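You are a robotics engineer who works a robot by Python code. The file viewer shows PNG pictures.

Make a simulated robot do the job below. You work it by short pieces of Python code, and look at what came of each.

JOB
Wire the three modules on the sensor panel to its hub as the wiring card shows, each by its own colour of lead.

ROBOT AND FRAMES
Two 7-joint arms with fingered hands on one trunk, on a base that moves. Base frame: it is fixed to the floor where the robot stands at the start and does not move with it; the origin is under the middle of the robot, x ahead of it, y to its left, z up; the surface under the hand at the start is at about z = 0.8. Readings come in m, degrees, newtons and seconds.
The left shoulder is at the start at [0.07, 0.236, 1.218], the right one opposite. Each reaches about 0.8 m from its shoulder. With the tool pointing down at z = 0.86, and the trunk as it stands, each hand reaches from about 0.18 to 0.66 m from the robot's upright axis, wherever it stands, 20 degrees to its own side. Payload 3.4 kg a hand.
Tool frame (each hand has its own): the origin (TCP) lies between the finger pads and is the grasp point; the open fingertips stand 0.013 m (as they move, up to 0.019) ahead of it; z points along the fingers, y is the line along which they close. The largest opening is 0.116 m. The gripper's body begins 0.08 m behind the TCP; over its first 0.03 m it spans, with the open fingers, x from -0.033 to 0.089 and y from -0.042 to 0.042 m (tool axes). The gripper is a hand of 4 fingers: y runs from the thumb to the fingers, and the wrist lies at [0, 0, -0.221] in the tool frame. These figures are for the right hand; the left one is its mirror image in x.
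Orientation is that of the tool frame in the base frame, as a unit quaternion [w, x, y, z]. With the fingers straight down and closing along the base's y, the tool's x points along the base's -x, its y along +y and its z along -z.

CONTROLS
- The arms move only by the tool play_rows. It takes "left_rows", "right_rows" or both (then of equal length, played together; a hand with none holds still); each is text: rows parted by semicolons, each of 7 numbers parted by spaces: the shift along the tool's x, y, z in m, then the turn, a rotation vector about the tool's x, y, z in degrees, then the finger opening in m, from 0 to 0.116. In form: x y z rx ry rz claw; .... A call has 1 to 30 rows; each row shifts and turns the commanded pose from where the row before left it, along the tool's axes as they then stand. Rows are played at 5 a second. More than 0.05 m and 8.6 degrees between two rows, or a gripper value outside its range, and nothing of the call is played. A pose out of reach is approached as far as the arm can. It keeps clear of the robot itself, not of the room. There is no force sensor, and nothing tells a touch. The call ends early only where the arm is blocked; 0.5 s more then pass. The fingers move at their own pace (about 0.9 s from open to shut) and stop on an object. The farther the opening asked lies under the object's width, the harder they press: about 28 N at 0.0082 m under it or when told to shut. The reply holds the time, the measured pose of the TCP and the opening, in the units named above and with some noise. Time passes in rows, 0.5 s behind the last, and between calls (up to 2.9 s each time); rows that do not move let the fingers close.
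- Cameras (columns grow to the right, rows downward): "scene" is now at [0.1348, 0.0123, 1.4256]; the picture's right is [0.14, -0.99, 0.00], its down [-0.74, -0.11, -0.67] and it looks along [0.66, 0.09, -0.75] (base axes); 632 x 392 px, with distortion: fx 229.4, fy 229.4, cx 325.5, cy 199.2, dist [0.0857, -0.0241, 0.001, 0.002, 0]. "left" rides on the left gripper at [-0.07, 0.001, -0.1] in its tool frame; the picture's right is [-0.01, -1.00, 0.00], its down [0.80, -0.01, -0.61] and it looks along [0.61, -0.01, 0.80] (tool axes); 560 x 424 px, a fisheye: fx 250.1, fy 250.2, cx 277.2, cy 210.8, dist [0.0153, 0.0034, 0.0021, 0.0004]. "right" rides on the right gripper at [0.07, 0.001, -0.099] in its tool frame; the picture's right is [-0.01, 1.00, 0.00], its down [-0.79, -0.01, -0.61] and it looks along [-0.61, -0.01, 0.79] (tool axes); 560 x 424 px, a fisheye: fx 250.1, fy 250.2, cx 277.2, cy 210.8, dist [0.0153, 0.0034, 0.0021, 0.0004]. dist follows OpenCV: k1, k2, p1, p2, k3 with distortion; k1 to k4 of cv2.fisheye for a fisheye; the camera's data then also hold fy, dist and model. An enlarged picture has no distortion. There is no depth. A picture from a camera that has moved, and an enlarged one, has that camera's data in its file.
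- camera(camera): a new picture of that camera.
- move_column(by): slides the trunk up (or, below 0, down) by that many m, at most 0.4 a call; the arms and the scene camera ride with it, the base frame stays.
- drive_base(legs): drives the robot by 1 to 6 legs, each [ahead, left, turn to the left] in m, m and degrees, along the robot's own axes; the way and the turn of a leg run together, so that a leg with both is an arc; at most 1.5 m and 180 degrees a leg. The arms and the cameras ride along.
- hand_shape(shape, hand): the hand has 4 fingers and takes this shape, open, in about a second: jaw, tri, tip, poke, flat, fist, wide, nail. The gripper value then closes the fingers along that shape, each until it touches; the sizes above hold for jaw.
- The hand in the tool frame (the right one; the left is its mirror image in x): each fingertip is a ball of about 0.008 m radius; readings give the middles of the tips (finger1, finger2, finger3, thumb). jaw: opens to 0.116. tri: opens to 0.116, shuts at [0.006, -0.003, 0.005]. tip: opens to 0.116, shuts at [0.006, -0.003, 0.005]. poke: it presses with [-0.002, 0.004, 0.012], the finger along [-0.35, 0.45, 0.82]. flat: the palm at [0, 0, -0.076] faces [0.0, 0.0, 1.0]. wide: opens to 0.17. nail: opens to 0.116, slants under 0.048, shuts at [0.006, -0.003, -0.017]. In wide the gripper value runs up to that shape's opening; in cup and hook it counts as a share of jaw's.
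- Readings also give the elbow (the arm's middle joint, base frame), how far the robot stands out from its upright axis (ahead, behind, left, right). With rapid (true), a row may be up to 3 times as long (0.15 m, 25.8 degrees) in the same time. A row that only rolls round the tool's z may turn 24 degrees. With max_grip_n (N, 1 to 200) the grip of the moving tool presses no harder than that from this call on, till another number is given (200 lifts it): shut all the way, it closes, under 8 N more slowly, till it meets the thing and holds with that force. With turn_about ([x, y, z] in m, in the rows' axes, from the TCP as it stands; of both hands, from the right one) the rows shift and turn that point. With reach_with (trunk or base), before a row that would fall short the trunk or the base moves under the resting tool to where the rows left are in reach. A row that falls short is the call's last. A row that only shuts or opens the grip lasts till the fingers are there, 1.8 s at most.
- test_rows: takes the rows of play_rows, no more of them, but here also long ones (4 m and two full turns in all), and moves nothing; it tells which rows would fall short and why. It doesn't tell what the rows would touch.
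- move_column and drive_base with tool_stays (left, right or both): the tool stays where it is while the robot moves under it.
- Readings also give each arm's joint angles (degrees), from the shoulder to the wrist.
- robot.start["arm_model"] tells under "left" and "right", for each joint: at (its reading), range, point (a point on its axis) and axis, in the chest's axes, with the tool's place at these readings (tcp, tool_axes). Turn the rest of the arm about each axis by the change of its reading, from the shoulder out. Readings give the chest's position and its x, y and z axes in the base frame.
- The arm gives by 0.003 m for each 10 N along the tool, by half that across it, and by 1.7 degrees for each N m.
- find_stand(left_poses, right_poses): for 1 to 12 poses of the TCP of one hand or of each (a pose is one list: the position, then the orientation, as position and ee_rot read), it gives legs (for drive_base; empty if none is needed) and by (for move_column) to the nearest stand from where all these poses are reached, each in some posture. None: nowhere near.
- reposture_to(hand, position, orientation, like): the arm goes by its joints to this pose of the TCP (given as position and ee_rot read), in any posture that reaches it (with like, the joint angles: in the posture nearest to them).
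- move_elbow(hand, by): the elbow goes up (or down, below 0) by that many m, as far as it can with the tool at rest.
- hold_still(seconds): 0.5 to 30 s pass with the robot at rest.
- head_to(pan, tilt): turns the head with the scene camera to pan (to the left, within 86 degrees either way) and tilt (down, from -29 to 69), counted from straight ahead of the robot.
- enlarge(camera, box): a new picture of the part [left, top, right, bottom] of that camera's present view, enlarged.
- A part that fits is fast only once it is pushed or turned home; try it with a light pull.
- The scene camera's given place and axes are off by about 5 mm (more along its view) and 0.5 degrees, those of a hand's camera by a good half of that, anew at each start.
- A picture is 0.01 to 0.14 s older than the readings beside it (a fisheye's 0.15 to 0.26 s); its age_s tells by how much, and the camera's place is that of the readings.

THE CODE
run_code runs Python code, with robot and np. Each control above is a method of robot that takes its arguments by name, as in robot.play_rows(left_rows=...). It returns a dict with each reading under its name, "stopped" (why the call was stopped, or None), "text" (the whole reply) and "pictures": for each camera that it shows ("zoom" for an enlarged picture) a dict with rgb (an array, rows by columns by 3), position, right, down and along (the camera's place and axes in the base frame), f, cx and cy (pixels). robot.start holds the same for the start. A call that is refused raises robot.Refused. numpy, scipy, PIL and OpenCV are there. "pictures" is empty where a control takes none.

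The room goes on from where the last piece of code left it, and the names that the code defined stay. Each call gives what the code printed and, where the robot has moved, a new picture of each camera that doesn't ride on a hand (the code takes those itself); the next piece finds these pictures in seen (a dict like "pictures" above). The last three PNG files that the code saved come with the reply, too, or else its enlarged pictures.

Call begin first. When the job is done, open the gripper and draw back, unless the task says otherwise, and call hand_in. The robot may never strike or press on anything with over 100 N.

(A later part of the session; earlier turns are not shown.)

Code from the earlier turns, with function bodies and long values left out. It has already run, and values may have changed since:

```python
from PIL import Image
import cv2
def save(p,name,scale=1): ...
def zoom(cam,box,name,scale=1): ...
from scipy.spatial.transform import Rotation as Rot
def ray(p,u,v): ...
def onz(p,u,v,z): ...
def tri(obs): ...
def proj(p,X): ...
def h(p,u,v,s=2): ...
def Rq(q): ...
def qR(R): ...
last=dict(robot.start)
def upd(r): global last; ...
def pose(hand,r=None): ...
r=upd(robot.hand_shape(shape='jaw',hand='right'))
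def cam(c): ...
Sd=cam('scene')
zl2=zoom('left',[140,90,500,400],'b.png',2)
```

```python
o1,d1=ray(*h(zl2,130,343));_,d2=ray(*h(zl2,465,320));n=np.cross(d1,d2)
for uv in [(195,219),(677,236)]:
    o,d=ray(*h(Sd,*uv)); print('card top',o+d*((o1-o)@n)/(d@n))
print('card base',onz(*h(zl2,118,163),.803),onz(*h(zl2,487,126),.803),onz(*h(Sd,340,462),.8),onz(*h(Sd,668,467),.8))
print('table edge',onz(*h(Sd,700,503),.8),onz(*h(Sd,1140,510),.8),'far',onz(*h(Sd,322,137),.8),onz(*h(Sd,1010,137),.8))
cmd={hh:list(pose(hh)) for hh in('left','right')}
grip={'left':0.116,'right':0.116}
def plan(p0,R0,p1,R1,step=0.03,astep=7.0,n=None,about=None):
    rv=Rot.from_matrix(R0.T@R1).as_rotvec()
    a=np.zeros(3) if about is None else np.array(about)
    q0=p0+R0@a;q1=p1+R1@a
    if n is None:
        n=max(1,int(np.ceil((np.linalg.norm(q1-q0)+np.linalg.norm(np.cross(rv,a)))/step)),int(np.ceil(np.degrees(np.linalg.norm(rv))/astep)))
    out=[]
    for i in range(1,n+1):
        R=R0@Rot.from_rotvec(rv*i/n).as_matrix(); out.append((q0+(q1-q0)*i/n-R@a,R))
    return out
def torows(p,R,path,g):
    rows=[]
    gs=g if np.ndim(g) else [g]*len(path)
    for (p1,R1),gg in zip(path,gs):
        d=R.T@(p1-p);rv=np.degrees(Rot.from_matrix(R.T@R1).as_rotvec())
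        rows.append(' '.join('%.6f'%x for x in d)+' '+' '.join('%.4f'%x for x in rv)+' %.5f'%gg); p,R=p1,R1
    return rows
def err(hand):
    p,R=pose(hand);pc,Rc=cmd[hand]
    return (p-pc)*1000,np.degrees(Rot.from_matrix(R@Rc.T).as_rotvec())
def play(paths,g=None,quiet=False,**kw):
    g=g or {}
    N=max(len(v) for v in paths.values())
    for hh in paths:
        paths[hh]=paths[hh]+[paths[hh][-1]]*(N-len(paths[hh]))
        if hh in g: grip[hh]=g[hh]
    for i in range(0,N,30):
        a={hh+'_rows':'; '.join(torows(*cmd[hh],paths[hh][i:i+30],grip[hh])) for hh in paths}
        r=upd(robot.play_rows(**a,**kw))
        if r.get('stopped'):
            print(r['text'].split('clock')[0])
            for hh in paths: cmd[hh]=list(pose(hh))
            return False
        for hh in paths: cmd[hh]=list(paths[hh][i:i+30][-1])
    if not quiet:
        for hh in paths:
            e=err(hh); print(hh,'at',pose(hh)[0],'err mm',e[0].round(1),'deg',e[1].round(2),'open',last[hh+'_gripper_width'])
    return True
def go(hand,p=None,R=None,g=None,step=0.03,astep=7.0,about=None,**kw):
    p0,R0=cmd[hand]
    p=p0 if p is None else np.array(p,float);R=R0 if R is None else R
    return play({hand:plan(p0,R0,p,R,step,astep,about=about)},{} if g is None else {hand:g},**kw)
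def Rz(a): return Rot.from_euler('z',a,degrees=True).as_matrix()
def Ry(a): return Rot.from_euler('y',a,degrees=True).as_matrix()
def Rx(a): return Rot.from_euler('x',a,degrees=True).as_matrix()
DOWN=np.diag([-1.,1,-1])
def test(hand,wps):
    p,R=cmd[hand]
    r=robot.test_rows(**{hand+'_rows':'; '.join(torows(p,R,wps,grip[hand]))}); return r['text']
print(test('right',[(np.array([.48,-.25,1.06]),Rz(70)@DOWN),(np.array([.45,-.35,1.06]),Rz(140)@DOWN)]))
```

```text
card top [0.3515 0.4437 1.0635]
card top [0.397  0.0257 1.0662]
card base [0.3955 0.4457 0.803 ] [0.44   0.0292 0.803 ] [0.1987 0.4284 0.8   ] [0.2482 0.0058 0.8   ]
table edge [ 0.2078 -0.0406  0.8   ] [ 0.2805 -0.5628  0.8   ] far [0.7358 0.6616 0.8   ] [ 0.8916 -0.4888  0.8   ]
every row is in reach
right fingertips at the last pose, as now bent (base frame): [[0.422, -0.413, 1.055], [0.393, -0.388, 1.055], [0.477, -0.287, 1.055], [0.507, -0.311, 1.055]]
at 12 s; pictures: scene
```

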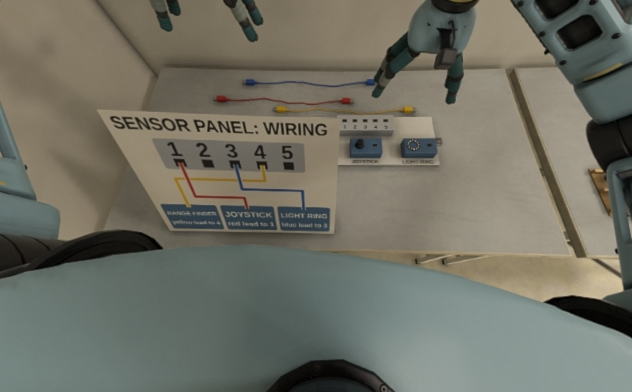

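```python
go('right',[.48,-.25,1.06],Rz(70)@DOWN)
go('right',[.42,-.40,1.02],Rz(130)@DOWN)
p=cam('right');save(p,'a.png',2);Pb=p
print(last['text'])
```

```text
right at [ 0.4805 -0.2497  1.0616] err mm [0.5 0.3 1.6] deg [ 0.23 -0.12 -0.04] open 0.1159
right at [ 0.4184 -0.3997  1.021 ] err mm [-1.6  0.3  1. ] deg [-0.1  -0.21 -0.21] open 0.1159
clock: 17.2
left_position: [0.4787, 0.2387, 1.1532]
left_ee_rot: [-0.001, 0.001, 1.0, -0.001]
left_gripper_width: 0.1161
left_shape: jaw
left_fingertips: [[-0.0189, 0.066, 0.0053], [0.0191, 0.0659, 0.0055], [0.0184, -0.066, 0.0053], [-0.0186, -0.066, 0.0041]]
left_joint angles: [94.7, 48.5, -68.1, 94.4, -84.5, 114.9, -42.3]
left_elbow: [0.268, 0.4262, 1.2439]
right_position: [0.4184, -0.3997, 1.021]
right_ee_rot: [0.0, 0.905, -0.424, 0.002]
right_gripper_width: 0.1159
right_shape: jaw
right_fingertips: [[0.0194, 0.0655, 0.0053], [-0.0186, 0.0653, 0.0041], [-0.0196, -0.066, 0.0048], [0.0188, -0.0667, 0.0048]]
right_joint angles: [78.5, 83.1, -73.3, 109.0, -89.9, 95.2, -14.2]
right_elbow: [0.1309, -0.5056, 1.214]
right joints allow a turn about the tool's z of: [180.0, -150.0]
trunk travel left (down, up): [-0.725, 0.215]
robot x, y, heading: [-0.0046, 0.0014, -0.1]
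stands out: [0.574, 0.263, 0.496, 0.568]
chest position: [0.0029, -0.0007, 1.218]
chest axes: [[1.0, 0.0, -0.0025], [0.0, 1.0, 0.0005], [0.0025, -0.0005, 1.0]]
head pan, tilt: [8.0, 68.7]
at 17 s; pictures: scene, a.png
```

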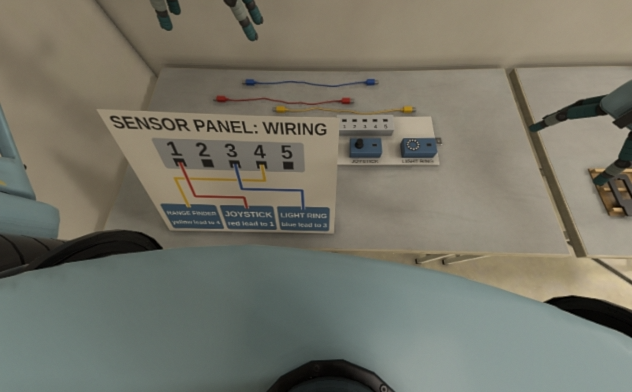

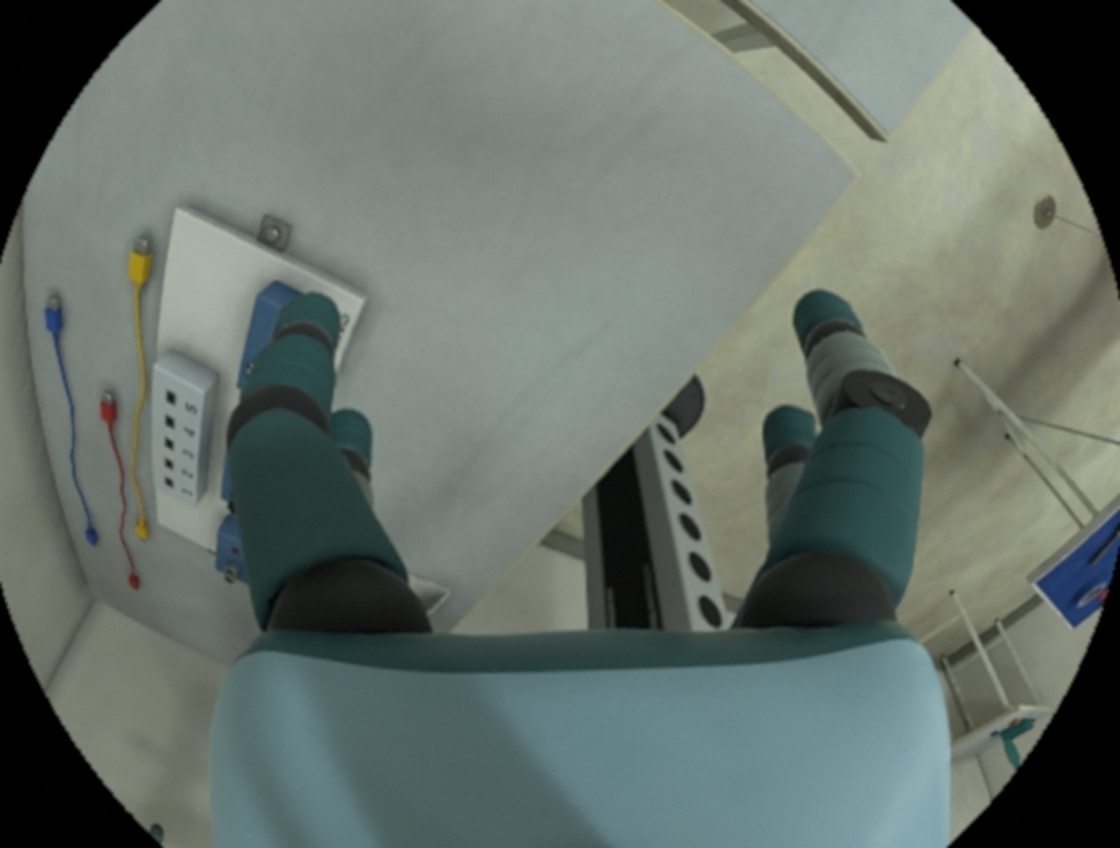

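```python
Rt=Rz(130)@DOWN@Ry(-45)
print(test('right',[(np.array([.36,-.38,1.0]),Rt)]))
go('right',[.36,-.38,1.0],Rt)
p=cam('right');save(p,'a.png',2);Pb2=p
```

```text
every row is in reach
right fingertips at the last pose, as now bent (base frame): [[0.315, -0.43, 0.983], [0.298, -0.409, 1.01], [0.399, -0.325, 1.01], [0.417, -0.345, 0.983]]
right at [ 0.3603 -0.3796  1.0004] err mm [0.3 0.4 0.4] deg [-0.11 -0.15 -0.21] open 0.1159
at 20 s; pictures: scene, a.png
```

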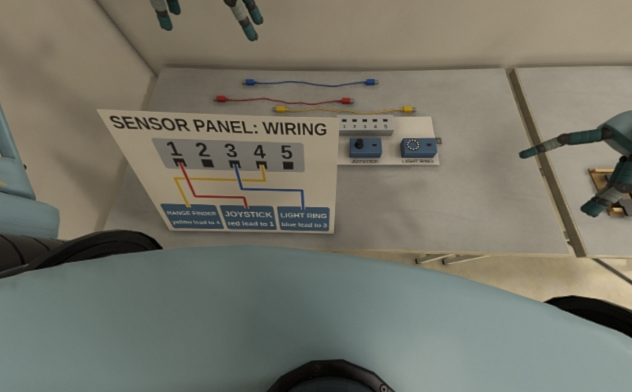

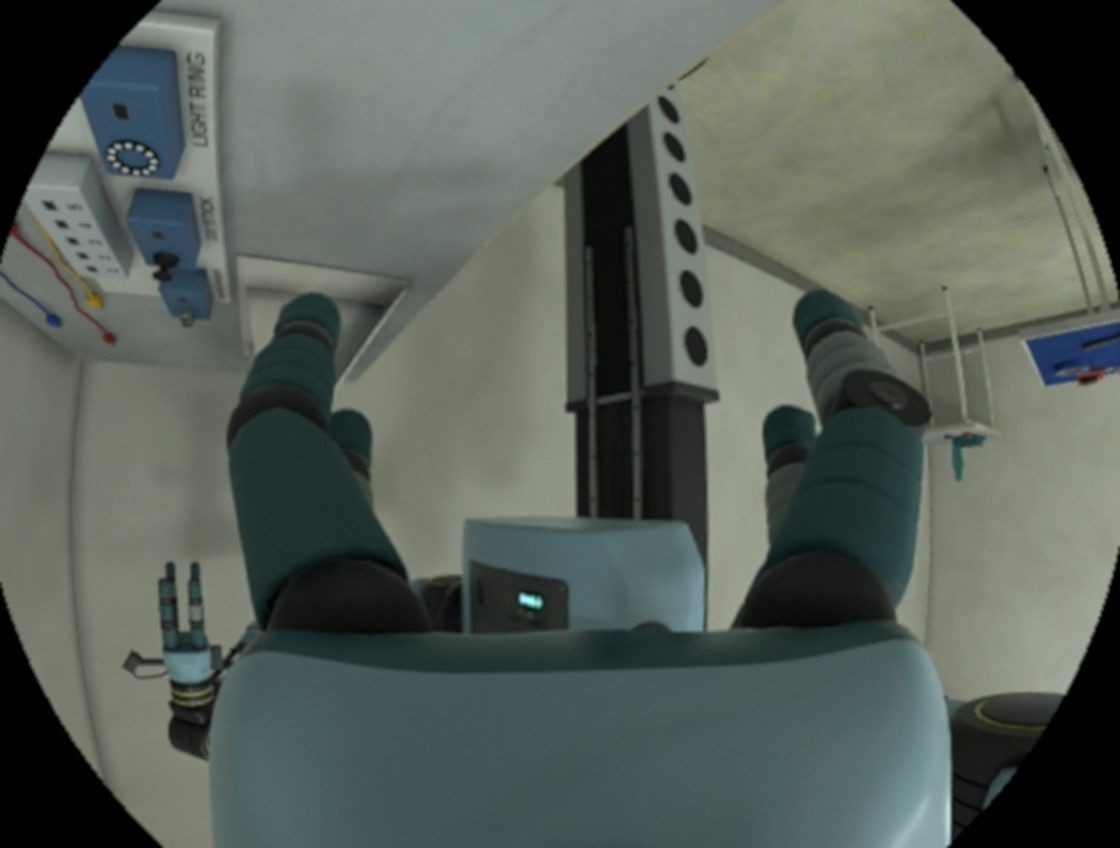

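```python
def ony(p,u,v,y):
    o,d=ray(p,u,v); return o+d*(y-o[1])/d[1]
for y in(-.06,-.09): print('col near front',ony(*h(Pb2,643,385),y),'col near back',ony(*h(Pb2,716,390),y))
for y in(.06,.09): print('col far front',ony(*h(Pb2,567,405),y))
print(tri([h(Pb2,696,346),h(Pb,709,610)]),tri([h(Pb2,692,290),h(Pb,709,610)]),tri([h(Pb2,686,236),h(Pb,709,610)]))
for y in(.05,.1): print('chest far bottom',ony(*h(Pb2,465,522),y))
for y in(-.1,-.15): print('chest near bottom',ony(*h(Pb2,575,520),y),ony(*h(Pb2,686,524),y))
AM=robot.start['arm_model']
def fk(hand,q,full=False):
    m=AM[hand];T=np.eye(4);pts=[];axs=[]
    for i in range(7):
        a=np.array(m['axis'][i]);a=a/np.linalg.norm(a);p=np.array(m['point'][i])
        pts.append(T[:3,:3]@p+T[:3,3]);axs.append(T[:3,:3]@a)
        Ri=cv2.Rodrigues(a*np.radians(q[i]-m['at'][i]))[0];Ti=np.eye(4);Ti[:3,:3]=Ri;Ti[:3,3]=p-Ri@p;T=T@Ti
    P=T[:3,:3]@np.array(m['tcp'])+T[:3,3];R=T[:3,:3]@np.array(m['tool_axes']).T
    return (P,R,np.array(pts),np.array(axs)) if full else (P,R)
C=np.array(last['chest position']);CA=np.array(last['chest axes']).T
P,R,pp,ax=fk('right',last['right_joint angles'],True);print(C+CA@P,CA@R,pose('right'),pp,sep='\n')
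print(np.linalg.norm(pp[3]-pp[1]),np.linalg.norm(pp[5]-pp[3]))
```

```text
col near front [-0.0509 -0.06    0.8892] col near back [-0.2299 -0.06    0.8721]
col near front [-0.0153 -0.09    0.899 ] col near back [-0.1813 -0.09    0.8831]
col far front [-0.024   0.06    0.9024]
col far front [-0.05    0.09    0.8956]
(array([ 0.1614, -0.2802,  0.9256]), array([0.0065, 0.0065])) (array([-0.0574, -0.1421,  0.779 ]), array([0.0007, 0.0007])) (array([-0.4967,  0.1361,  0.4533]), array([0.0311, 0.0311]))
chest far bottom [0.1454 0.05   1.0615]
chest far bottom [0.1174 0.1    1.0652]
chest near bottom [ 0.1053 -0.1     1.0532] [-0.0822 -0.1     1.0686]
chest near bottom [ 0.15   -0.15    1.0491] [-0.0124 -0.15    1.0625]
[ 0.3578 -0.3805  1.0013]
[[ 0.4568 -0.7684 -0.4482]
 [-0.5442 -0.64    0.5425]
 [-0.7037 -0.0039 -0.7105]]
(array([ 0.3603, -0.3796,  1.0004]), array([[ 0.4544, -0.7684, -0.4507],
       [-0.5447, -0.64  ,  0.5419],
       [-0.7049, -0.0007, -0.7093]]))
[[ 0.0662 -0.1698  0.0002]
 [ 0.0662 -0.2367  0.0002]
 [ 0.0834 -0.3167 -0.0063]
 [ 0.1513 -0.4971 -0.0239]
 [ 0.2498 -0.5173 -0.0361]
 [ 0.4542 -0.4997 -0.0579]
 [ 0.4296 -0.4699 -0.097 ]]
0.2749953055130044 0.3048630388696111
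at 20 s; pictures: none, as the robot has not moved
```

```python
r=upd(robot.drive_base(legs=[[0.0,-0.08,7.5],[0.12,0,0]]))
print(r['text'])
cmd={hh:list(pose(hh)) for hh in('left','right')}
p=cam('right');save(p,'a.png',2);Pb3=p
```

```text
clock: 22.7
left_position: [0.5677, 0.2333, 1.1545]
left_ee_rot: [-0.001, -0.065, 0.998, 0.0]
left_gripper_width: 0.1161
left_shape: jaw
left_fingertips: [[-0.0189, 0.066, 0.0053], [0.0191, 0.0659, 0.0055], [0.0184, -0.066, 0.0053], [-0.0186, -0.066, 0.0041]]
left_joint angles: [94.7, 48.6, -68.1, 94.5, -84.4, 115.0, -42.2]
left_elbow: [0.3382, 0.3905, 1.2454]
right_position: [0.5318, -0.3951, 1.0002]
right_ee_rot: [-0.14, 0.861, -0.337, -0.354]
right_gripper_width: 0.1159
right_shape: jaw
right_fingertips: [[0.0194, 0.0655, 0.0053], [-0.0186, 0.0653, 0.0041], [-0.0196, -0.066, 0.0048], [0.0188, -0.0667, 0.0048]]
right_joint angles: [69.4, 77.2, -75.7, 82.5, -56.0, 108.6, -30.6]
right_elbow: [0.3435, -0.5368, 1.1958]
trunk travel left (down, up): [-0.725, 0.215]
robot x, y, heading: [0.1298, -0.0681, 7.4]
stands out: [0.572, 0.263, 0.496, 0.569]
chest position: [0.1287, -0.065, 1.2176]
chest axes: [[0.9916, 0.1291, -0.0019], [-0.1291, 0.9916, 0.0007], [0.002, -0.0005, 1.0]]
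head pan, tilt: [8.0, 68.7]
at 23 s; pictures: scene, a.png
```

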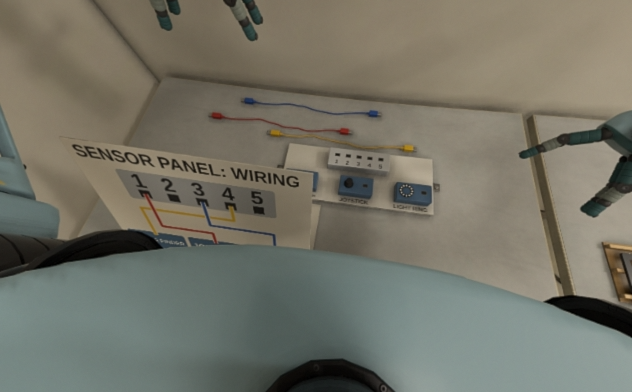

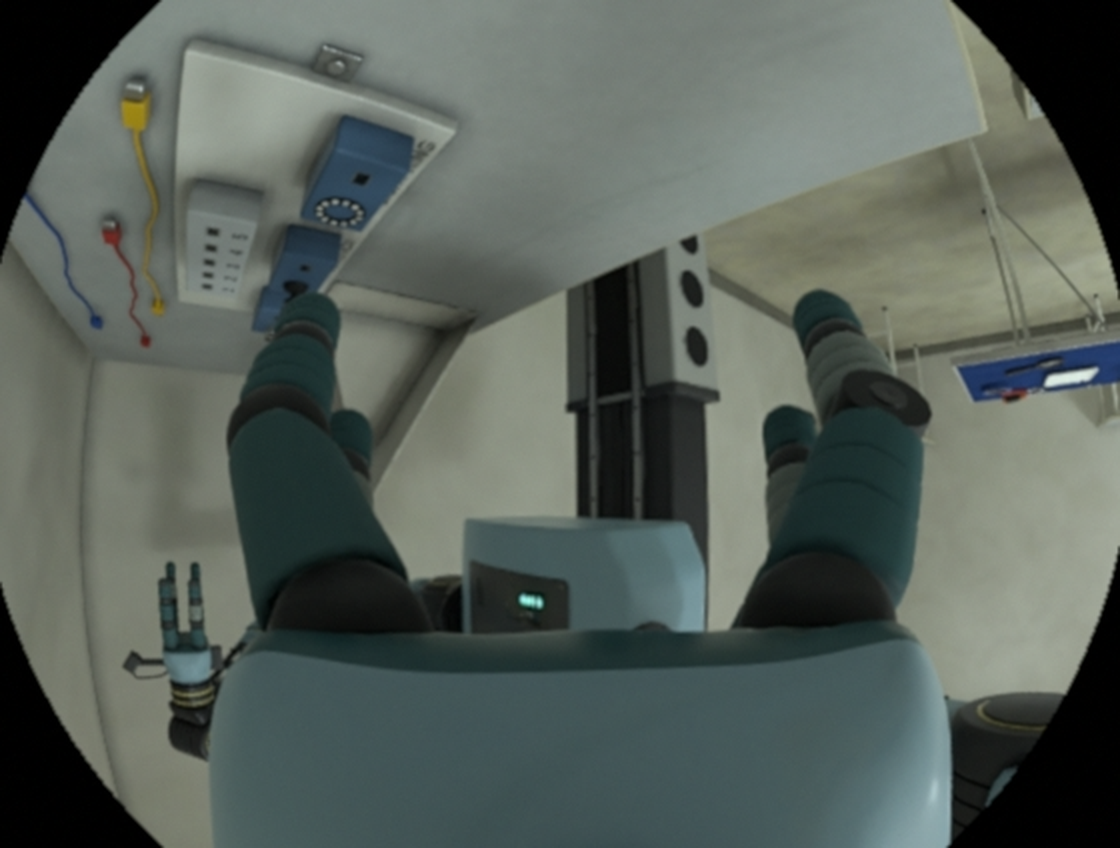

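```python
r=upd(robot.drive_base(legs=[[0.05,0,0]]))
print(r['robot x, y, heading'],r['chest position'])
r=upd(robot.head_to(pan=0,tilt=58))
cmd={hh:list(pose(hh)) for hh in('left','right')}
p=cam('right');save(p,'a.png',2)
go('right',[.56,-.25,1.0],Rz(97.5)@DOWN)
go('right',[.56,-.12,.96],Rz(97.5)@DOWN)
p=cam('right');save(p,'b.png',2)
print(last['right_joint angles'],last['right_elbow'])
```

```text
[0.1787, -0.0575, 7.4] [0.1833, -0.0602, 1.2189]
right at [ 0.5619 -0.2485  0.9994] err mm [ 1.9  1.5 -0.6] deg [ 0.01 -0.16 -0.21] open 0.1159
right at [ 0.5612 -0.1221  0.9569] err mm [ 1.2 -2.1 -3.1] deg [ 0.09 -0.08 -0.12] open 0.1159
[75.1, 43.7, -81.6, 123.4, -100.2, 94.1, 78.6] [0.5098, -0.4214, 1.1632]
at 30 s; pictures: scene, a.png, b.png
```

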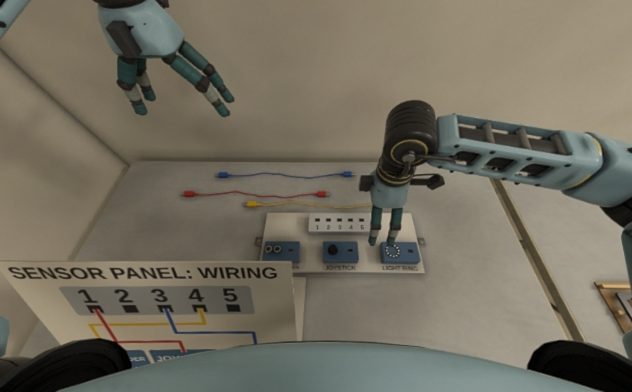

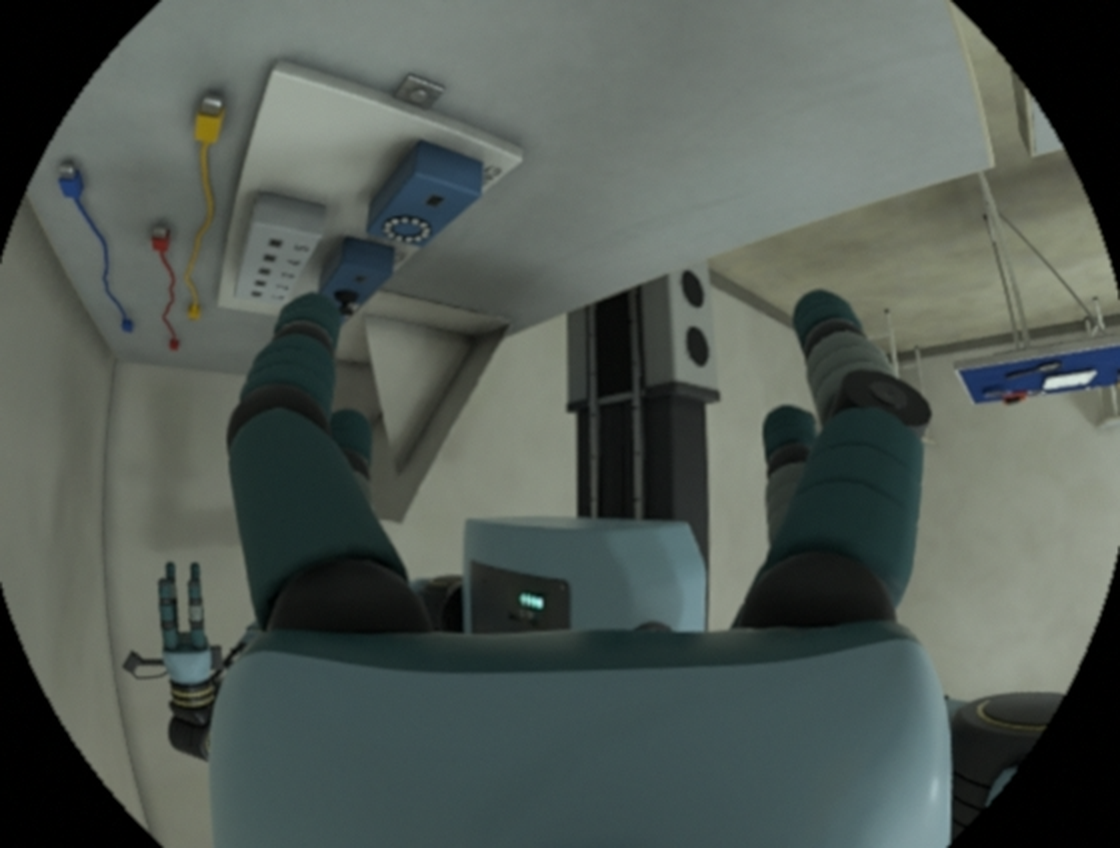

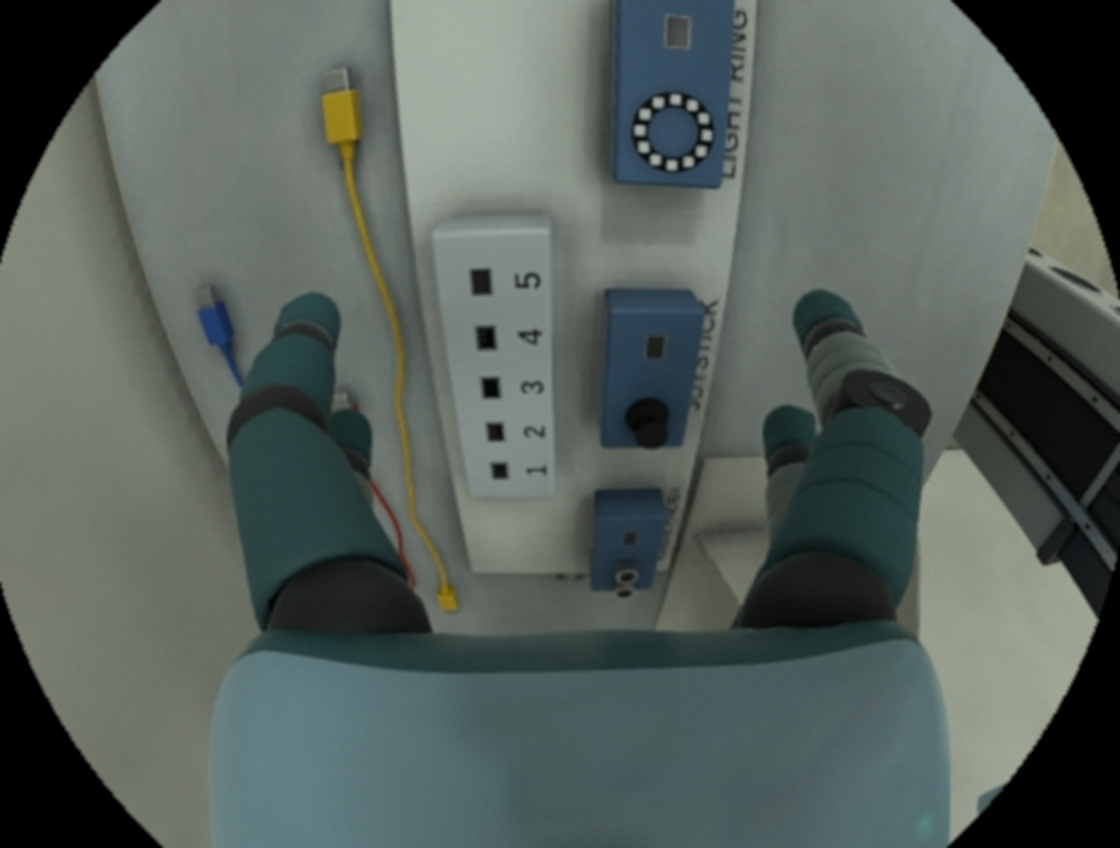

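```python
for i in range(6):
    r=upd(robot.hold_still(seconds=0.5)); print(r['clock'],err('right')[0].round(1),err('right')[1].round(2),r['chest position'],r['robot x, y, heading'])
za=zoom('right',[200,110,310,220],'a.png',2)
zb=zoom('right',[140,20,210,90],'b.png',2)
zc=zoom('right',[280,135,380,235],'c.png',2)
```

```text
30.3 [ 1.3 -2.2 -3.1] [ 0.09 -0.08 -0.12] [0.1796, -0.0567, 1.2133] [0.1786, -0.0575, 7.4]
30.8 [ 1.3 -2.2 -3.1] [ 0.09 -0.08 -0.12] [0.1796, -0.0567, 1.2133] [0.1786, -0.0575, 7.4]
31.3 [ 1.3 -2.2 -3.1] [ 0.09 -0.08 -0.12] [0.1796, -0.0567, 1.2133] [0.1786, -0.0575, 7.4]
31.8 [ 1.3 -2.2 -3.1] [ 0.09 -0.08 -0.12] [0.1796, -0.0567, 1.2133] [0.1786, -0.0575, 7.4]
32.3 [ 1.3 -2.2 -3.1] [ 0.09 -0.08 -0.12] [0.1796, -0.0567, 1.2133] [0.1786, -0.0575, 7.4]
32.8 [ 1.3 -2.2 -3.1] [ 0.09 -0.08 -0.12] [0.1796, -0.0567, 1.2133] [0.1786, -0.0575, 7.4]
at 33 s; pictures: scene, a.png, b.png, c.png
```

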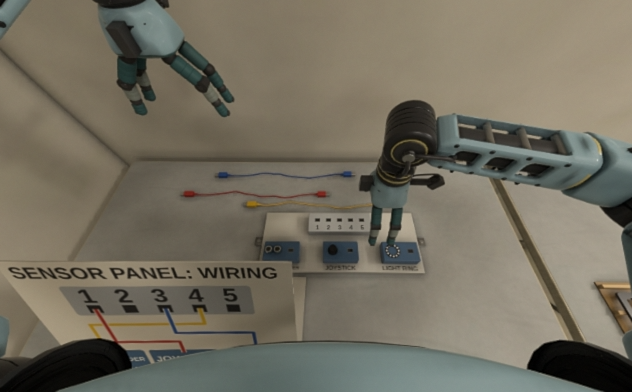

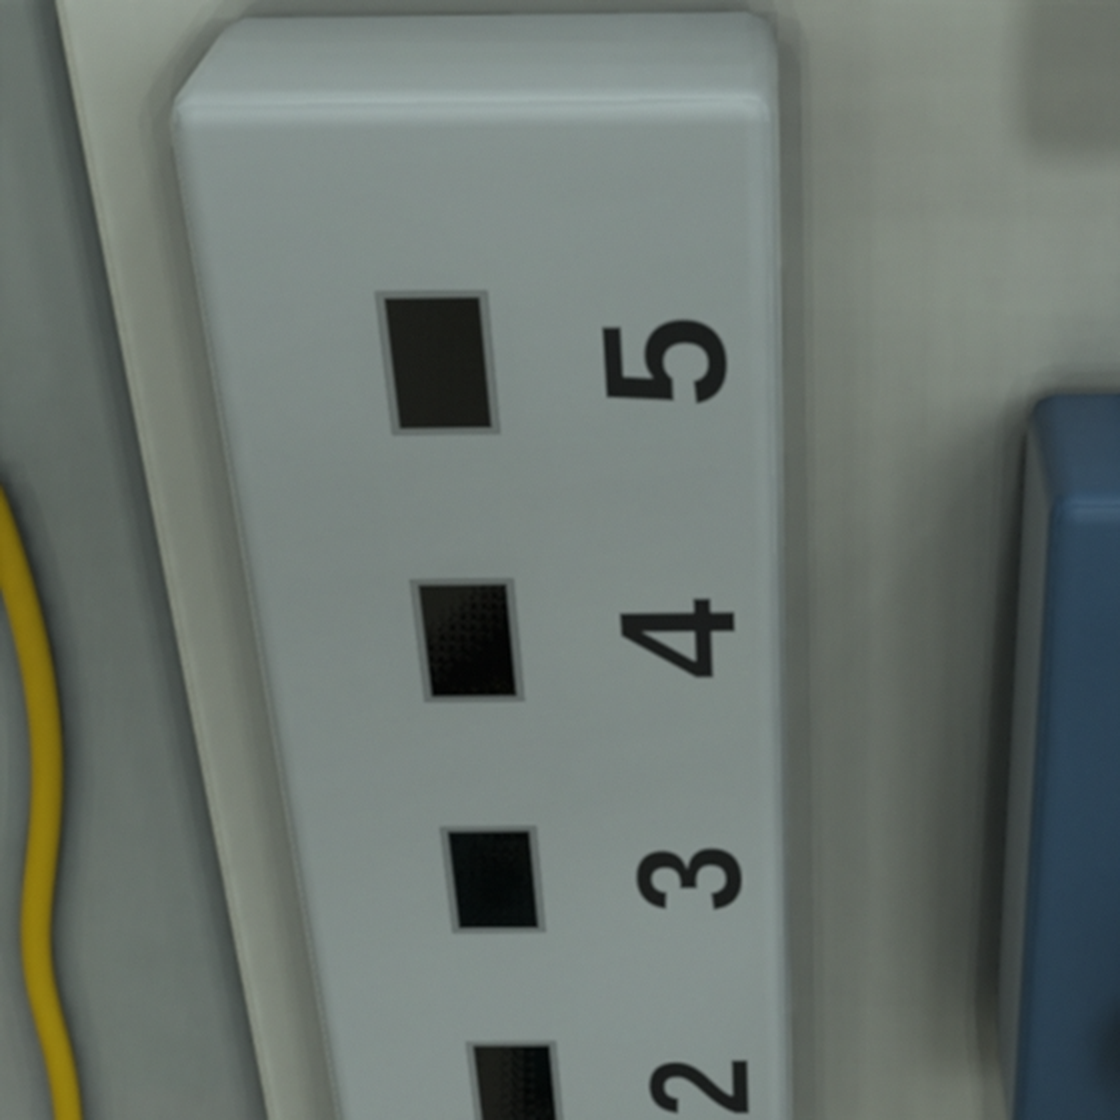

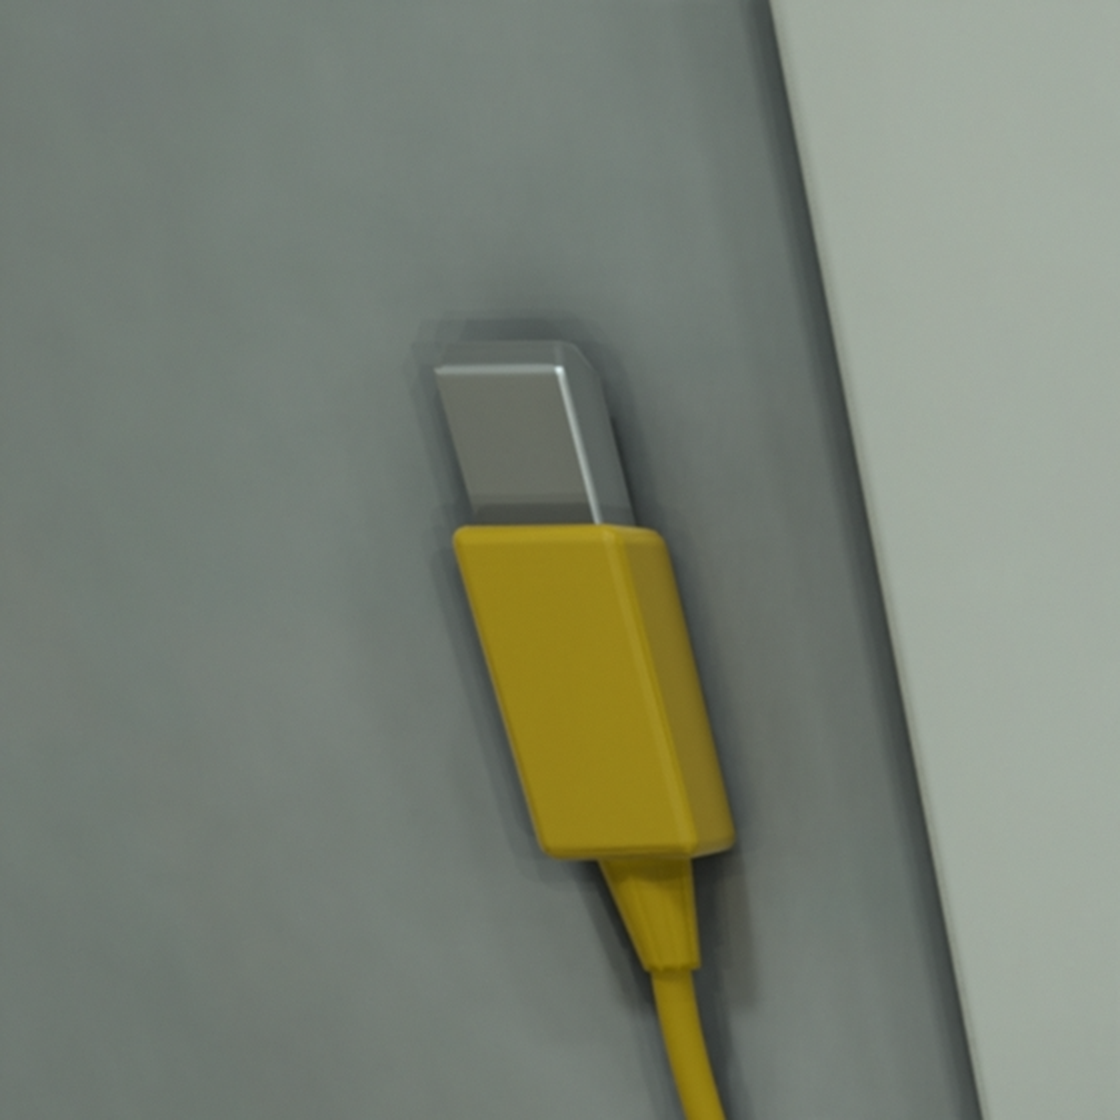

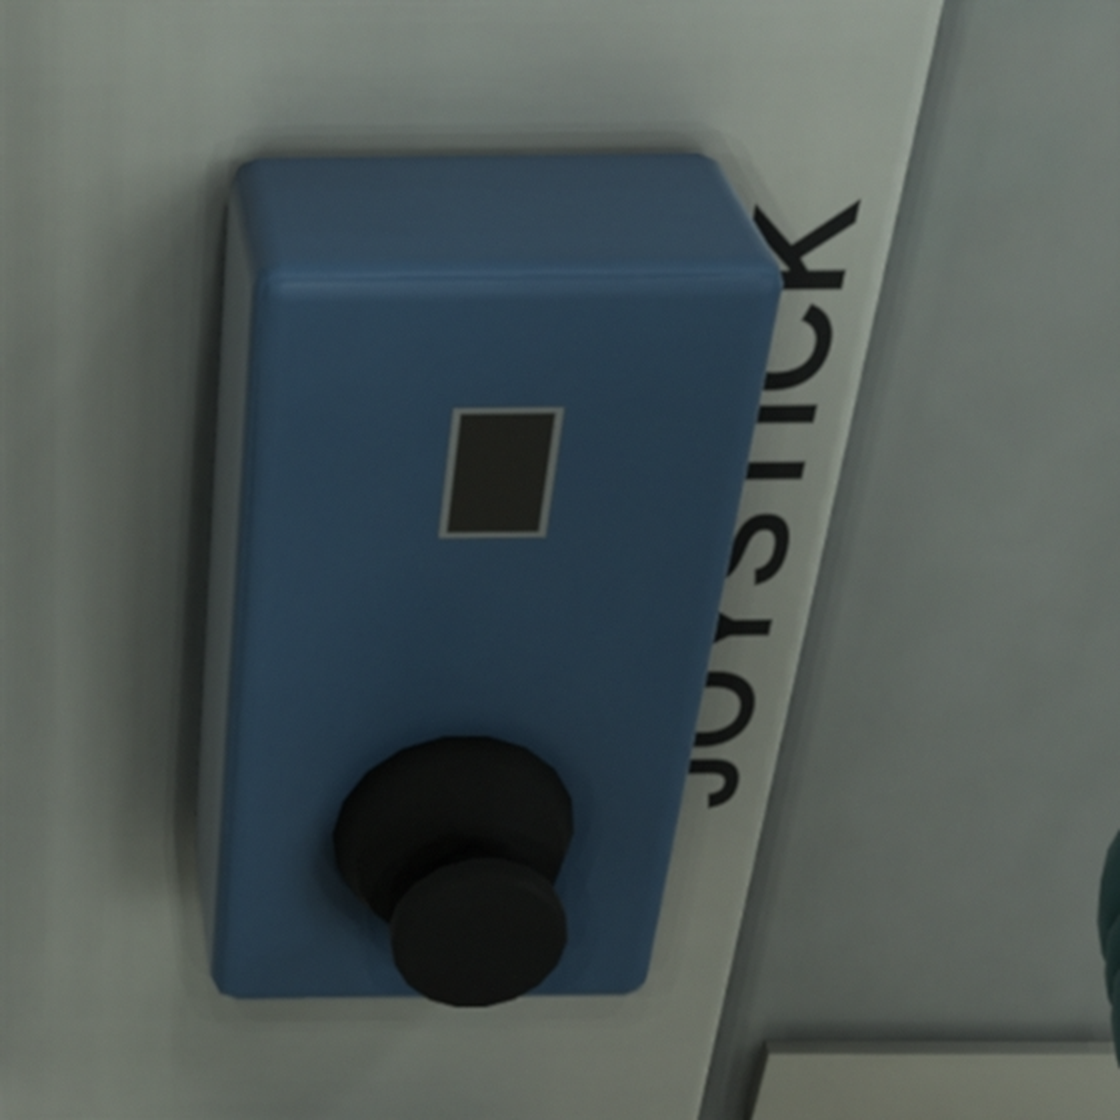

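```python
TH=7.5
U=Rz(TH)[:,0];V=Rz(TH)[:,1];Z=np.array([0,0,1.])
SOCK={'1':np.array([.5809,.0189,.84]),'2':np.array([.5847,-.0108,.84]),'3':np.array([.5886,-.0406,.84]),'4':np.array([.5925,-.0703,.84]),'5':np.array([.5964,-.1,.84]),'joy':np.array([.5073,-.0752,.84]),'ring':np.array([.5284,-.2265,.84]),'rf':np.array([.4895,.0715,.84])}
CAL={}
def fix(p,c):
    # apply camera-mount calibration (rotvec, translation in camera axes)
    p=dict(p)
    if c in CAL and 'raw' not in p:
        R=np.stack([p['right'],p['down'],p['along']],1);u_,_,vt=np.linalg.svd(R);R=u_@vt
        p['raw']=(np.array(p['position']),R)
        p['position']=np.array(p['position'])+R@CAL[c][3:6]
        R2=R@Rot.from_rotvec(CAL[c][:3]).as_matrix();p['right'],p['down'],p['along']=R2.T
    return p
def cam(c): return fix(robot.camera(camera=c)['pictures'][c],c)
def snap(c,X,half=40,full=None):
    full=full or cam(c)
    u,v=proj(full,X)[0];H,W=full['rgb'].shape[:2]
    u=min(max(u,half),W-half);v=min(max(v,half),H-half)
    return fix(robot.enlarge(camera=c,box=[int(u-half),int(v-half),int(u+half),int(v+half)])['pictures']['zoom'],c)
def rect(p,O,ex,ey,nx,ny,res):
    xs=(np.arange(nx)-(nx-1)/2)*res;ys=(np.arange(ny)-(ny-1)/2)*res
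    G=O+xs[None,:,None]*ex+ys[:,None,None]*ey
    uv=proj(p,G.reshape(-1,3)).reshape(ny,nx,2).astype(np.float32)
    return cv2.remap(p['rgb'],uv[...,0],uv[...,1],cv2.INTER_CUBIC),xs,ys
def findsock(p,X,res=1e-4,N=400,dbg=None):
    im,xs,ys=rect(p,X,-V,-U,N,N,res)
    g=cv2.GaussianBlur(im.astype(np.float32).max(2),(0,0),1.0)
    if dbg is not None: dbg.append(im)
    best=None
    for thr in (55,45,65,35):
        n,lab,st,cen=cv2.connectedComponentsWithStats((g<thr).astype(np.uint8))
        for i in range(1,n):
            x,y,w,hh,a=st[i]
            if 120<w<150 and 85<hh<115 and a>.88*w*hh and np.hypot(*(cen[i]-N/2))<110: best=st[i]
        if best is not None: break
    if best is None: return None
    x,y,w,hh,a=best
    def edge(prof,c,sg):
        if c<9 or c>N-10: return np.nan
        d=sg*np.gradient(prof)[c-7:c+8];d=np.maximum(d-.4*d.max(),0);return (d*np.arange(c-7,c+8)).sum()/d.sum()
    px=g[y+15:y+hh-15].mean(0);py=g[:,x+15:x+w-15].mean(1)
    x0,x1,y0,y1=edge(px,x,-1),edge(px,x+w,1),edge(py,y,-1),edge(py,y+hh,1)
    if np.isnan([x0,x1,y0,y1]).any(): return None
    Xc=X-V*((x0+x1)/2-(N-1)/2)*res-U*((y0+y1)/2-(N-1)/2)*res
    return Xc,(x1-x0)*res,(y1-y0)*res
OBS=[]
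def observe(c,keys=None,show=False,store=True):
    full=cam(c);o={};dbg=[]
    for k in keys or SOCK:
        X=SOCK[k];d=X-full['position']
        uv=proj(full,X)[0]
        if d@full['along']<0.3*np.linalg.norm(d) or not(20<uv[0]<540 and 15<uv[1]<409): continue
        z=snap(c,X,35 if np.linalg.norm(d)>.17 else 50,full);f=findsock(z,X,dbg=dbg)
        if f is None: continue
        dd=f[0]-z['position'];Rc=np.stack([z['right'],z['down'],z['along']],1);dc=np.linalg.solve(Rc,dd)
        o[k]=dict(dir=dc/np.linalg.norm(dc),X=f[0],w=f[1],h=f[2])
    raw=full.get('raw') or (np.array(full['position']),np.stack([full['right'],full['down'],full['along']],1))
    rec=dict(cam=c,raw=raw,obs=o,pose=pose(c) if c!='scene' else None,cmd=[x.copy() for x in cmd[c]] if c!='scene' else None,chest=np.array(last['chest position']))
    if store: OBS.append(rec)
    if show: Image.fromarray(np.hstack(dbg)).save('dbg.png')
    print(c,{k:((v['X']-SOCK[k])[:2]*1000).round(1).tolist() for k,v in o.items()})
    return rec
rec=observe('right',show=True);print({k:(round(v['w']*1000,2),round(v['h']*1000,2)) for k,v in rec['obs'].items()})
```

```text
right {'1': [-2.6, -4.0], '2': [-2.5, -3.9], '3': [-2.7, -3.4], '4': [-2.7, -3.2], '5': [-2.8, -3.0], 'joy': [-1.8, -3.4], 'rf': [-3.0, -3.0]}
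{'1': (np.float64(12.83), np.float64(8.92)), '2': (np.float64(12.8), np.float64(8.89)), '3': (np.float64(12.86), np.float64(8.91)), '4': (np.float64(12.84), np.float64(8.91)), '5': (np.float64(12.9), np.float64(8.95)), 'joy': (np.float64(12.87), np.float64(8.94)), 'rf': (np.float64(12.61), np.float64(8.92))}
at 33 s; pictures: none, as the robot has not moved
```

```python
RB=Rz(97.5)@DOWN
poses=[([.56,-.12,.92],RB),([.56,-.12,.92],RB@Ry(-25)),([.55,-.04,.91],RB@Ry(-25)),([.55,-.2,.91],RB@Ry(-25)),([.55,-.14,.93],RB@Ry(20)),
([.57,-.12,.94],Rz(-45)@RB),([.56,-.10,.93],Rz(-90)@RB),([.56,-.10,.93],Rz(-90)@RB@Ry(15)),([.54,-.1,.94],Rz(40)@RB),([.55,-.12,.93],Rx(0)@RB@Rx(15))]
for p_,R_ in poses:
    t=test('right',[(np.array(p_),R_)])
    if not t.startswith('every'): print(t); continue
    if not go('right',p_,R_): break
    upd(robot.hold_still(seconds=0.6)); print('  ',err('right')[0].round(1),last['chest position'],last['right_elbow'])
    observe('right')
```

```text
right at [ 0.5619 -0.1216  0.9194] err mm [ 1.9 -1.6 -0.6] deg [ 0.09 -0.08 -0.12] open 0.1159
   [ 2.  -1.6 -0.4] [0.1795, -0.0567, 1.2133] [0.5031, -0.4197, 1.1467]
right {'1': [-3.9, -2.0], '2': [-3.9, -1.8], '3': [-4.0, -1.7], '4': [-4.1, -1.6], '5': [-4.1, -1.6], 'joy': [-3.6, -1.8], 'rf': [-4.9, -0.5]}
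right at [ 0.5611 -0.1197  0.9193] err mm [ 1.1  0.3 -0.7] deg [ 0.31 -0.23  0.  ] open 0.1159
   [ 1.1  0.4 -0.9] [0.1789, -0.0582, 1.214] [0.4443, -0.4916, 1.1436]
right {'1': [-3.3, -1.7], '2': [-3.3, -1.3], '3': [-3.4, -1.0], '4': [-3.5, -0.6], '5': [-3.6, -0.3], 'joy': [-2.2, -0.8], 'rf': [-3.4, -1.0]}
right at [ 0.5509 -0.0391  0.9096] err mm [ 0.9  0.9 -0.4] deg [-0.03 -0.08 -0.04] open 0.1159
   [ 0.9  0.7 -0.4] [0.1797, -0.0583, 1.2174] [0.4858, -0.429, 1.1169]
right {'1': [-3.2, -1.6], '2': [-3.3, -1.1], '3': [-3.3, -0.5], '4': [-3.5, 0.1], '5': [-3.6, 0.7], 'joy': [-1.5, 0.1], 'rf': [-2.6, -1.0]}
right at [ 0.5485 -0.2025  0.912 ] err mm [-1.5 -2.5  2. ] deg [ 0.13 -0.23 -0.08] open 0.1159
   [-1.6 -2.7  1.5] [0.1796, -0.0581, 1.2176] [0.3777, -0.5361, 1.1781]
right {'1': [-4.1, -3.9], '2': [-4.1, -3.6], '3': [-4.2, -3.2], '4': [-4.3, -2.7], '5': [-4.3, -2.3], 'joy': [-2.6, -3.3], 'ring': [-4.7, 2.0]}
right at [ 0.5499 -0.1394  0.9297] err mm [-0.1  0.6 -0.3] deg [ 0.18 -0.27 -0.2 ] open 0.1159
   [0.  0.3 0.2] [0.1806, -0.0577, 1.2154] [0.5327, -0.3689, 1.1601]
right {'2': [-2.7, -5.2], '3': [-2.7, -5.1], '4': [-2.8, -4.9], '5': [-2.9, -4.7], 'joy': [-2.1, -5.0], 'ring': [-4.0, -1.5]}
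right at [ 0.5705 -0.1191  0.9396] err mm [ 0.5  0.9 -0.4] deg [-0.05 -0.15 -0.4 ] open 0.1159
   [ 0.4  1.  -0.4] [0.1805, -0.0577, 1.2176] [0.5098, -0.4176, 1.1611]
right {'1': [-5.5, 0.5], '2': [-5.5, 1.0], '3': [-5.5, 1.3], '4': [-5.5, 1.7], '5': [-5.6, 2.0], 'joy': [-4.3, 1.5]}
right at [ 0.5611 -0.099   0.9293] err mm [ 1.1  1.  -0.7] deg [-0.1  -0.24 -0.39] open 0.1159
   [ 1.   0.9 -0.6] [0.1796, -0.0582, 1.2192] [0.5159, -0.401, 1.1482]
right {'2': [-2.3, 3.3], '3': [-2.4, 3.7], '4': [-2.5, 4.2], '5': [-2.6, 4.5], 'joy': [-1.1, 4.2], 'ring': [-3.3, 8.8], 'rf': [-2.3, 3.9]}
right at [ 0.561  -0.099   0.9294] err mm [ 1.   1.  -0.6] deg [-0.21  0.08 -0.3 ] open 0.1159
   [ 0.8  1.  -0.7] [0.1798, -0.0582, 1.2192] [0.5212, -0.3816, 1.1409]
right {'2': [-2.6, 3.3], '3': [-2.6, 3.8], '4': [-2.6, 4.2], '5': [-2.7, 4.4], 'joy': [-1.5, 3.9], 'ring': [-3.2, 8.5], 'rf': [-3.1, 4.2]}
right at [ 0.5424 -0.0996  0.94  ] err mm [2.4 0.4 0. ] deg [ 0.11 -0.04  0.05] open 0.1159
   [ 2.3  0.5 -0.1] [0.1798, -0.0572, 1.2158] [0.5168, -0.403, 1.1629]
right {'2': [-0.8, -4.4], '3': [-0.8, -4.0], '4': [-0.9, -3.7], '5': [-0.9, -3.4], 'joy': [0.3, -3.7], 'ring': [-1.6, 0.7], 'rf': [-1.0, -3.5]}
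right at [ 0.5509 -0.1203  0.9308] err mm [ 0.9 -0.3  0.8] deg [ 0.3  -0.21 -0.35] open 0.1159
   [ 1.  -0.3  0.4] [0.1793, -0.0579, 1.2183] [0.4994, -0.4344, 1.1542]
right {'1': [-3.2, -2.7], '2': [-3.1, -2.3], '3': [-3.1, -2.0], '4': [-3.3, -1.7], '5': [-3.3, -1.4], 'joy': [-2.3, -1.8], 'rf': [-3.7, -1.4]}
at 58 s; pictures: scene, 180_zoom.png, 181_zoom.png, 182_zoom.png
```

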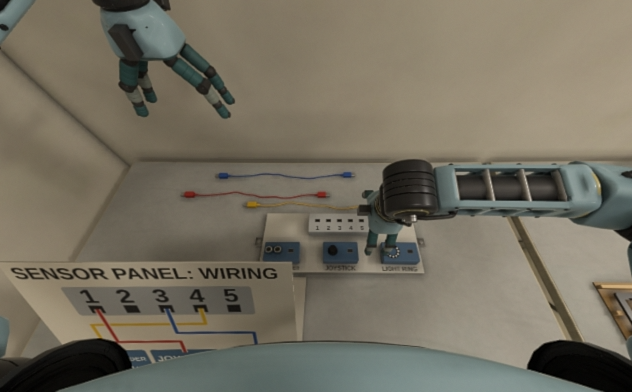

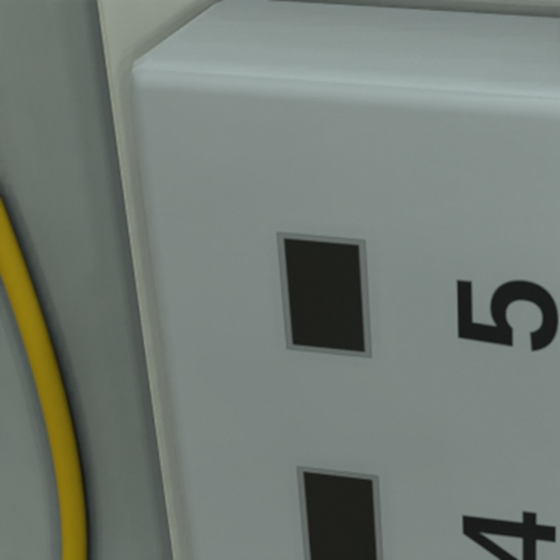

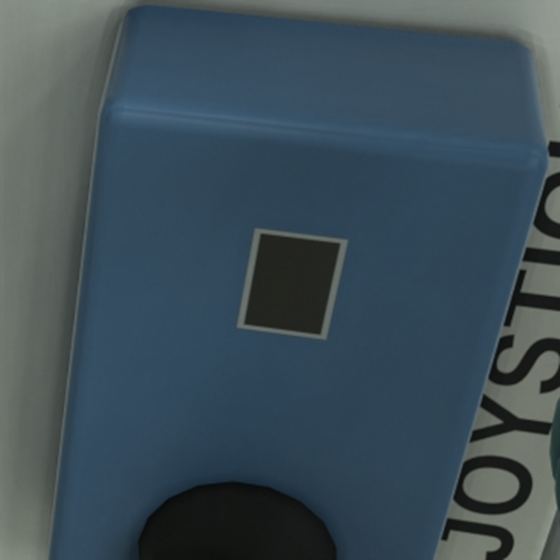

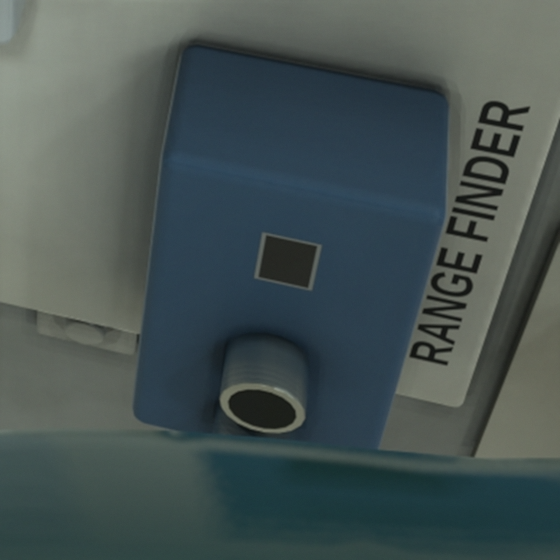

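```python
from scipy.optimize import least_squares
KEYS=list(SOCK)
def orth(R):
    u_,_,vt=np.linalg.svd(R);return u_@vt
def sockmodel(x):
    th=x[0];u=np.array([np.cos(th),np.sin(th),0]);v=np.array([-np.sin(th),np.cos(th),0])
    c=x[1:4];pit=x[4];S={str(i):c+v*pit*(3-i) for i in range(1,6)}
    for j,k in enumerate(['joy','ring','rf']): S[k]=c+u*x[5]+v*x[6+j]+Z*x[9]
    return S
xs0=np.array([np.radians(7.5),.586,-.042,.84,.03,-.085,-.024,-.17,.125,0])
def bundle(recs,mode='meas',sp=1e-3,sr=np.radians(.15),verbose=True):
    cams=sorted({r['cam'] for r in recs});n=len(recs)
    def campose(r,x,i):
        p,R=r['raw'];R=orth(R)
        if mode=='cmd':
            pm,Rm=r['pose'];pc,Rc=r['cmd'];p=pc+Rc@Rm.T@(p-pm);R=Rc@Rm.T@R
        c=x[10+6*cams.index(r['cam']):][:6];e=x[10+6*len(cams)+6*i:][:6]
        p=p+R@c[3:];R=R@Rot.from_rotvec(c[:3]).as_matrix()
        E=Rot.from_rotvec(e[:3]).as_matrix();t=r['pose'][0]
        return t+E@(p-t)+e[3:],E@R
    def f(x):
        S=sockmodel(x);out=[]
        for i,r in enumerate(recs):
            p,R=campose(r,x,i)
            for k,o in r['obs'].items():
                d=R.T@(S[k]-p);out.append((d/np.linalg.norm(d)-o['dir'])/3e-4)
            e=x[10+6*len(cams)+6*i:][:6];out.append(e[:3]/sr);out.append(e[3:]/sp)
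        for j in range(len(cams)): c=x[10+6*j:][:6];out.append(c[:3]/.01);out.append(c[3:]/.005)
        return np.concatenate(out)
    x0=np.r_[xs0,np.zeros(6*len(cams)+6*n)]
    s=least_squares(f,x0,x_scale=1e-3);x=s.x
    E=x[10+6*len(cams):].reshape(n,6)
    if verbose:
        print(mode,'cost',s.cost,'theta',np.degrees(x[0]),x[1:10])
        for j,c in enumerate(cams): print(c,np.degrees(x[10+6*j:][:3]),x[13+6*j:][:3]*1000)
        print(np.c_[np.degrees(E[:,:3]),E[:,3:]*1000].round(2))
    return x,cams
x,cams=bundle(OBS,'meas');x2,_=bundle(OBS,'cmd')
```

```text
meas cost 18.051234695363583 theta 7.257645285962998 [ 0.5896 -0.0398  0.8432  0.03   -0.0851 -0.024  -0.1742  0.1262 -0.0001]
right [-0.0222 -0.073   0.1552] [-4.1906  4.3612 -3.5949]
[[ 0.03  0.06  0.04 -0.6   0.81 -0.02]
 [ 0.02  0.04  0.06  0.76  0.02 -1.53]
 [ 0.   -0.01  0.01 -0.17 -0.12 -0.42]
 [-0.03 -0.05 -0.02 -0.47 -0.32  0.56]
 [-0.04  0.03 -0.02  0.09 -0.03  0.17]
 [ 0.01  0.05  0.01 -0.54  1.24 -0.01]
 [-0.01 -0.05 -0.06  1.13 -0.78  0.43]
 [ 0.05  0.    0.06 -0.05 -0.05  0.67]
 [-0.06  0.02 -0.09 -0.74  0.28  1.06]
 [-0.01 -0.03 -0.   -0.22 -0.52  0.43]
 [ 0.02 -0.06 -0.02  0.81 -0.51 -1.34]]
cmd cost 42.36586985598266 theta 7.419291501171659 [ 0.5876 -0.0408  0.8445  0.0297 -0.0841 -0.0238 -0.1722  0.1247  0.    ]
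right [-0.1127 -0.1468  0.0934] [-3.3393  3.5719 -2.5639]
[[-0.04  0.1   0.06 -0.22 -0.84 -2.91]
 [-0.01  0.09  0.09  1.84 -1.06 -1.46]
 [ 0.1  -0.02  0.22  0.04  0.71 -0.53]
 [ 0.   -0.15  0.19 -0.54 -0.1   0.99]
 [ 0.03 -0.04  0.17 -1.99 -1.27  2.38]
 [ 0.1  -0.01 -0.07 -1.13  2.22  0.3 ]
 [-0.06 -0.   -0.18  0.94  0.12  0.2 ]
 [ 0.13  0.11 -0.05  0.09 -0.13  0.38]
 [-0.28  0.06 -0.23 -0.86  0.24  0.5 ]
 [-0.03 -0.05  0.09  0.73  0.39  0.54]
 [ 0.19 -0.1  -0.23  1.08 -0.29 -0.4 ]]
at 58 s; pictures: none, as the robot has not moved
```

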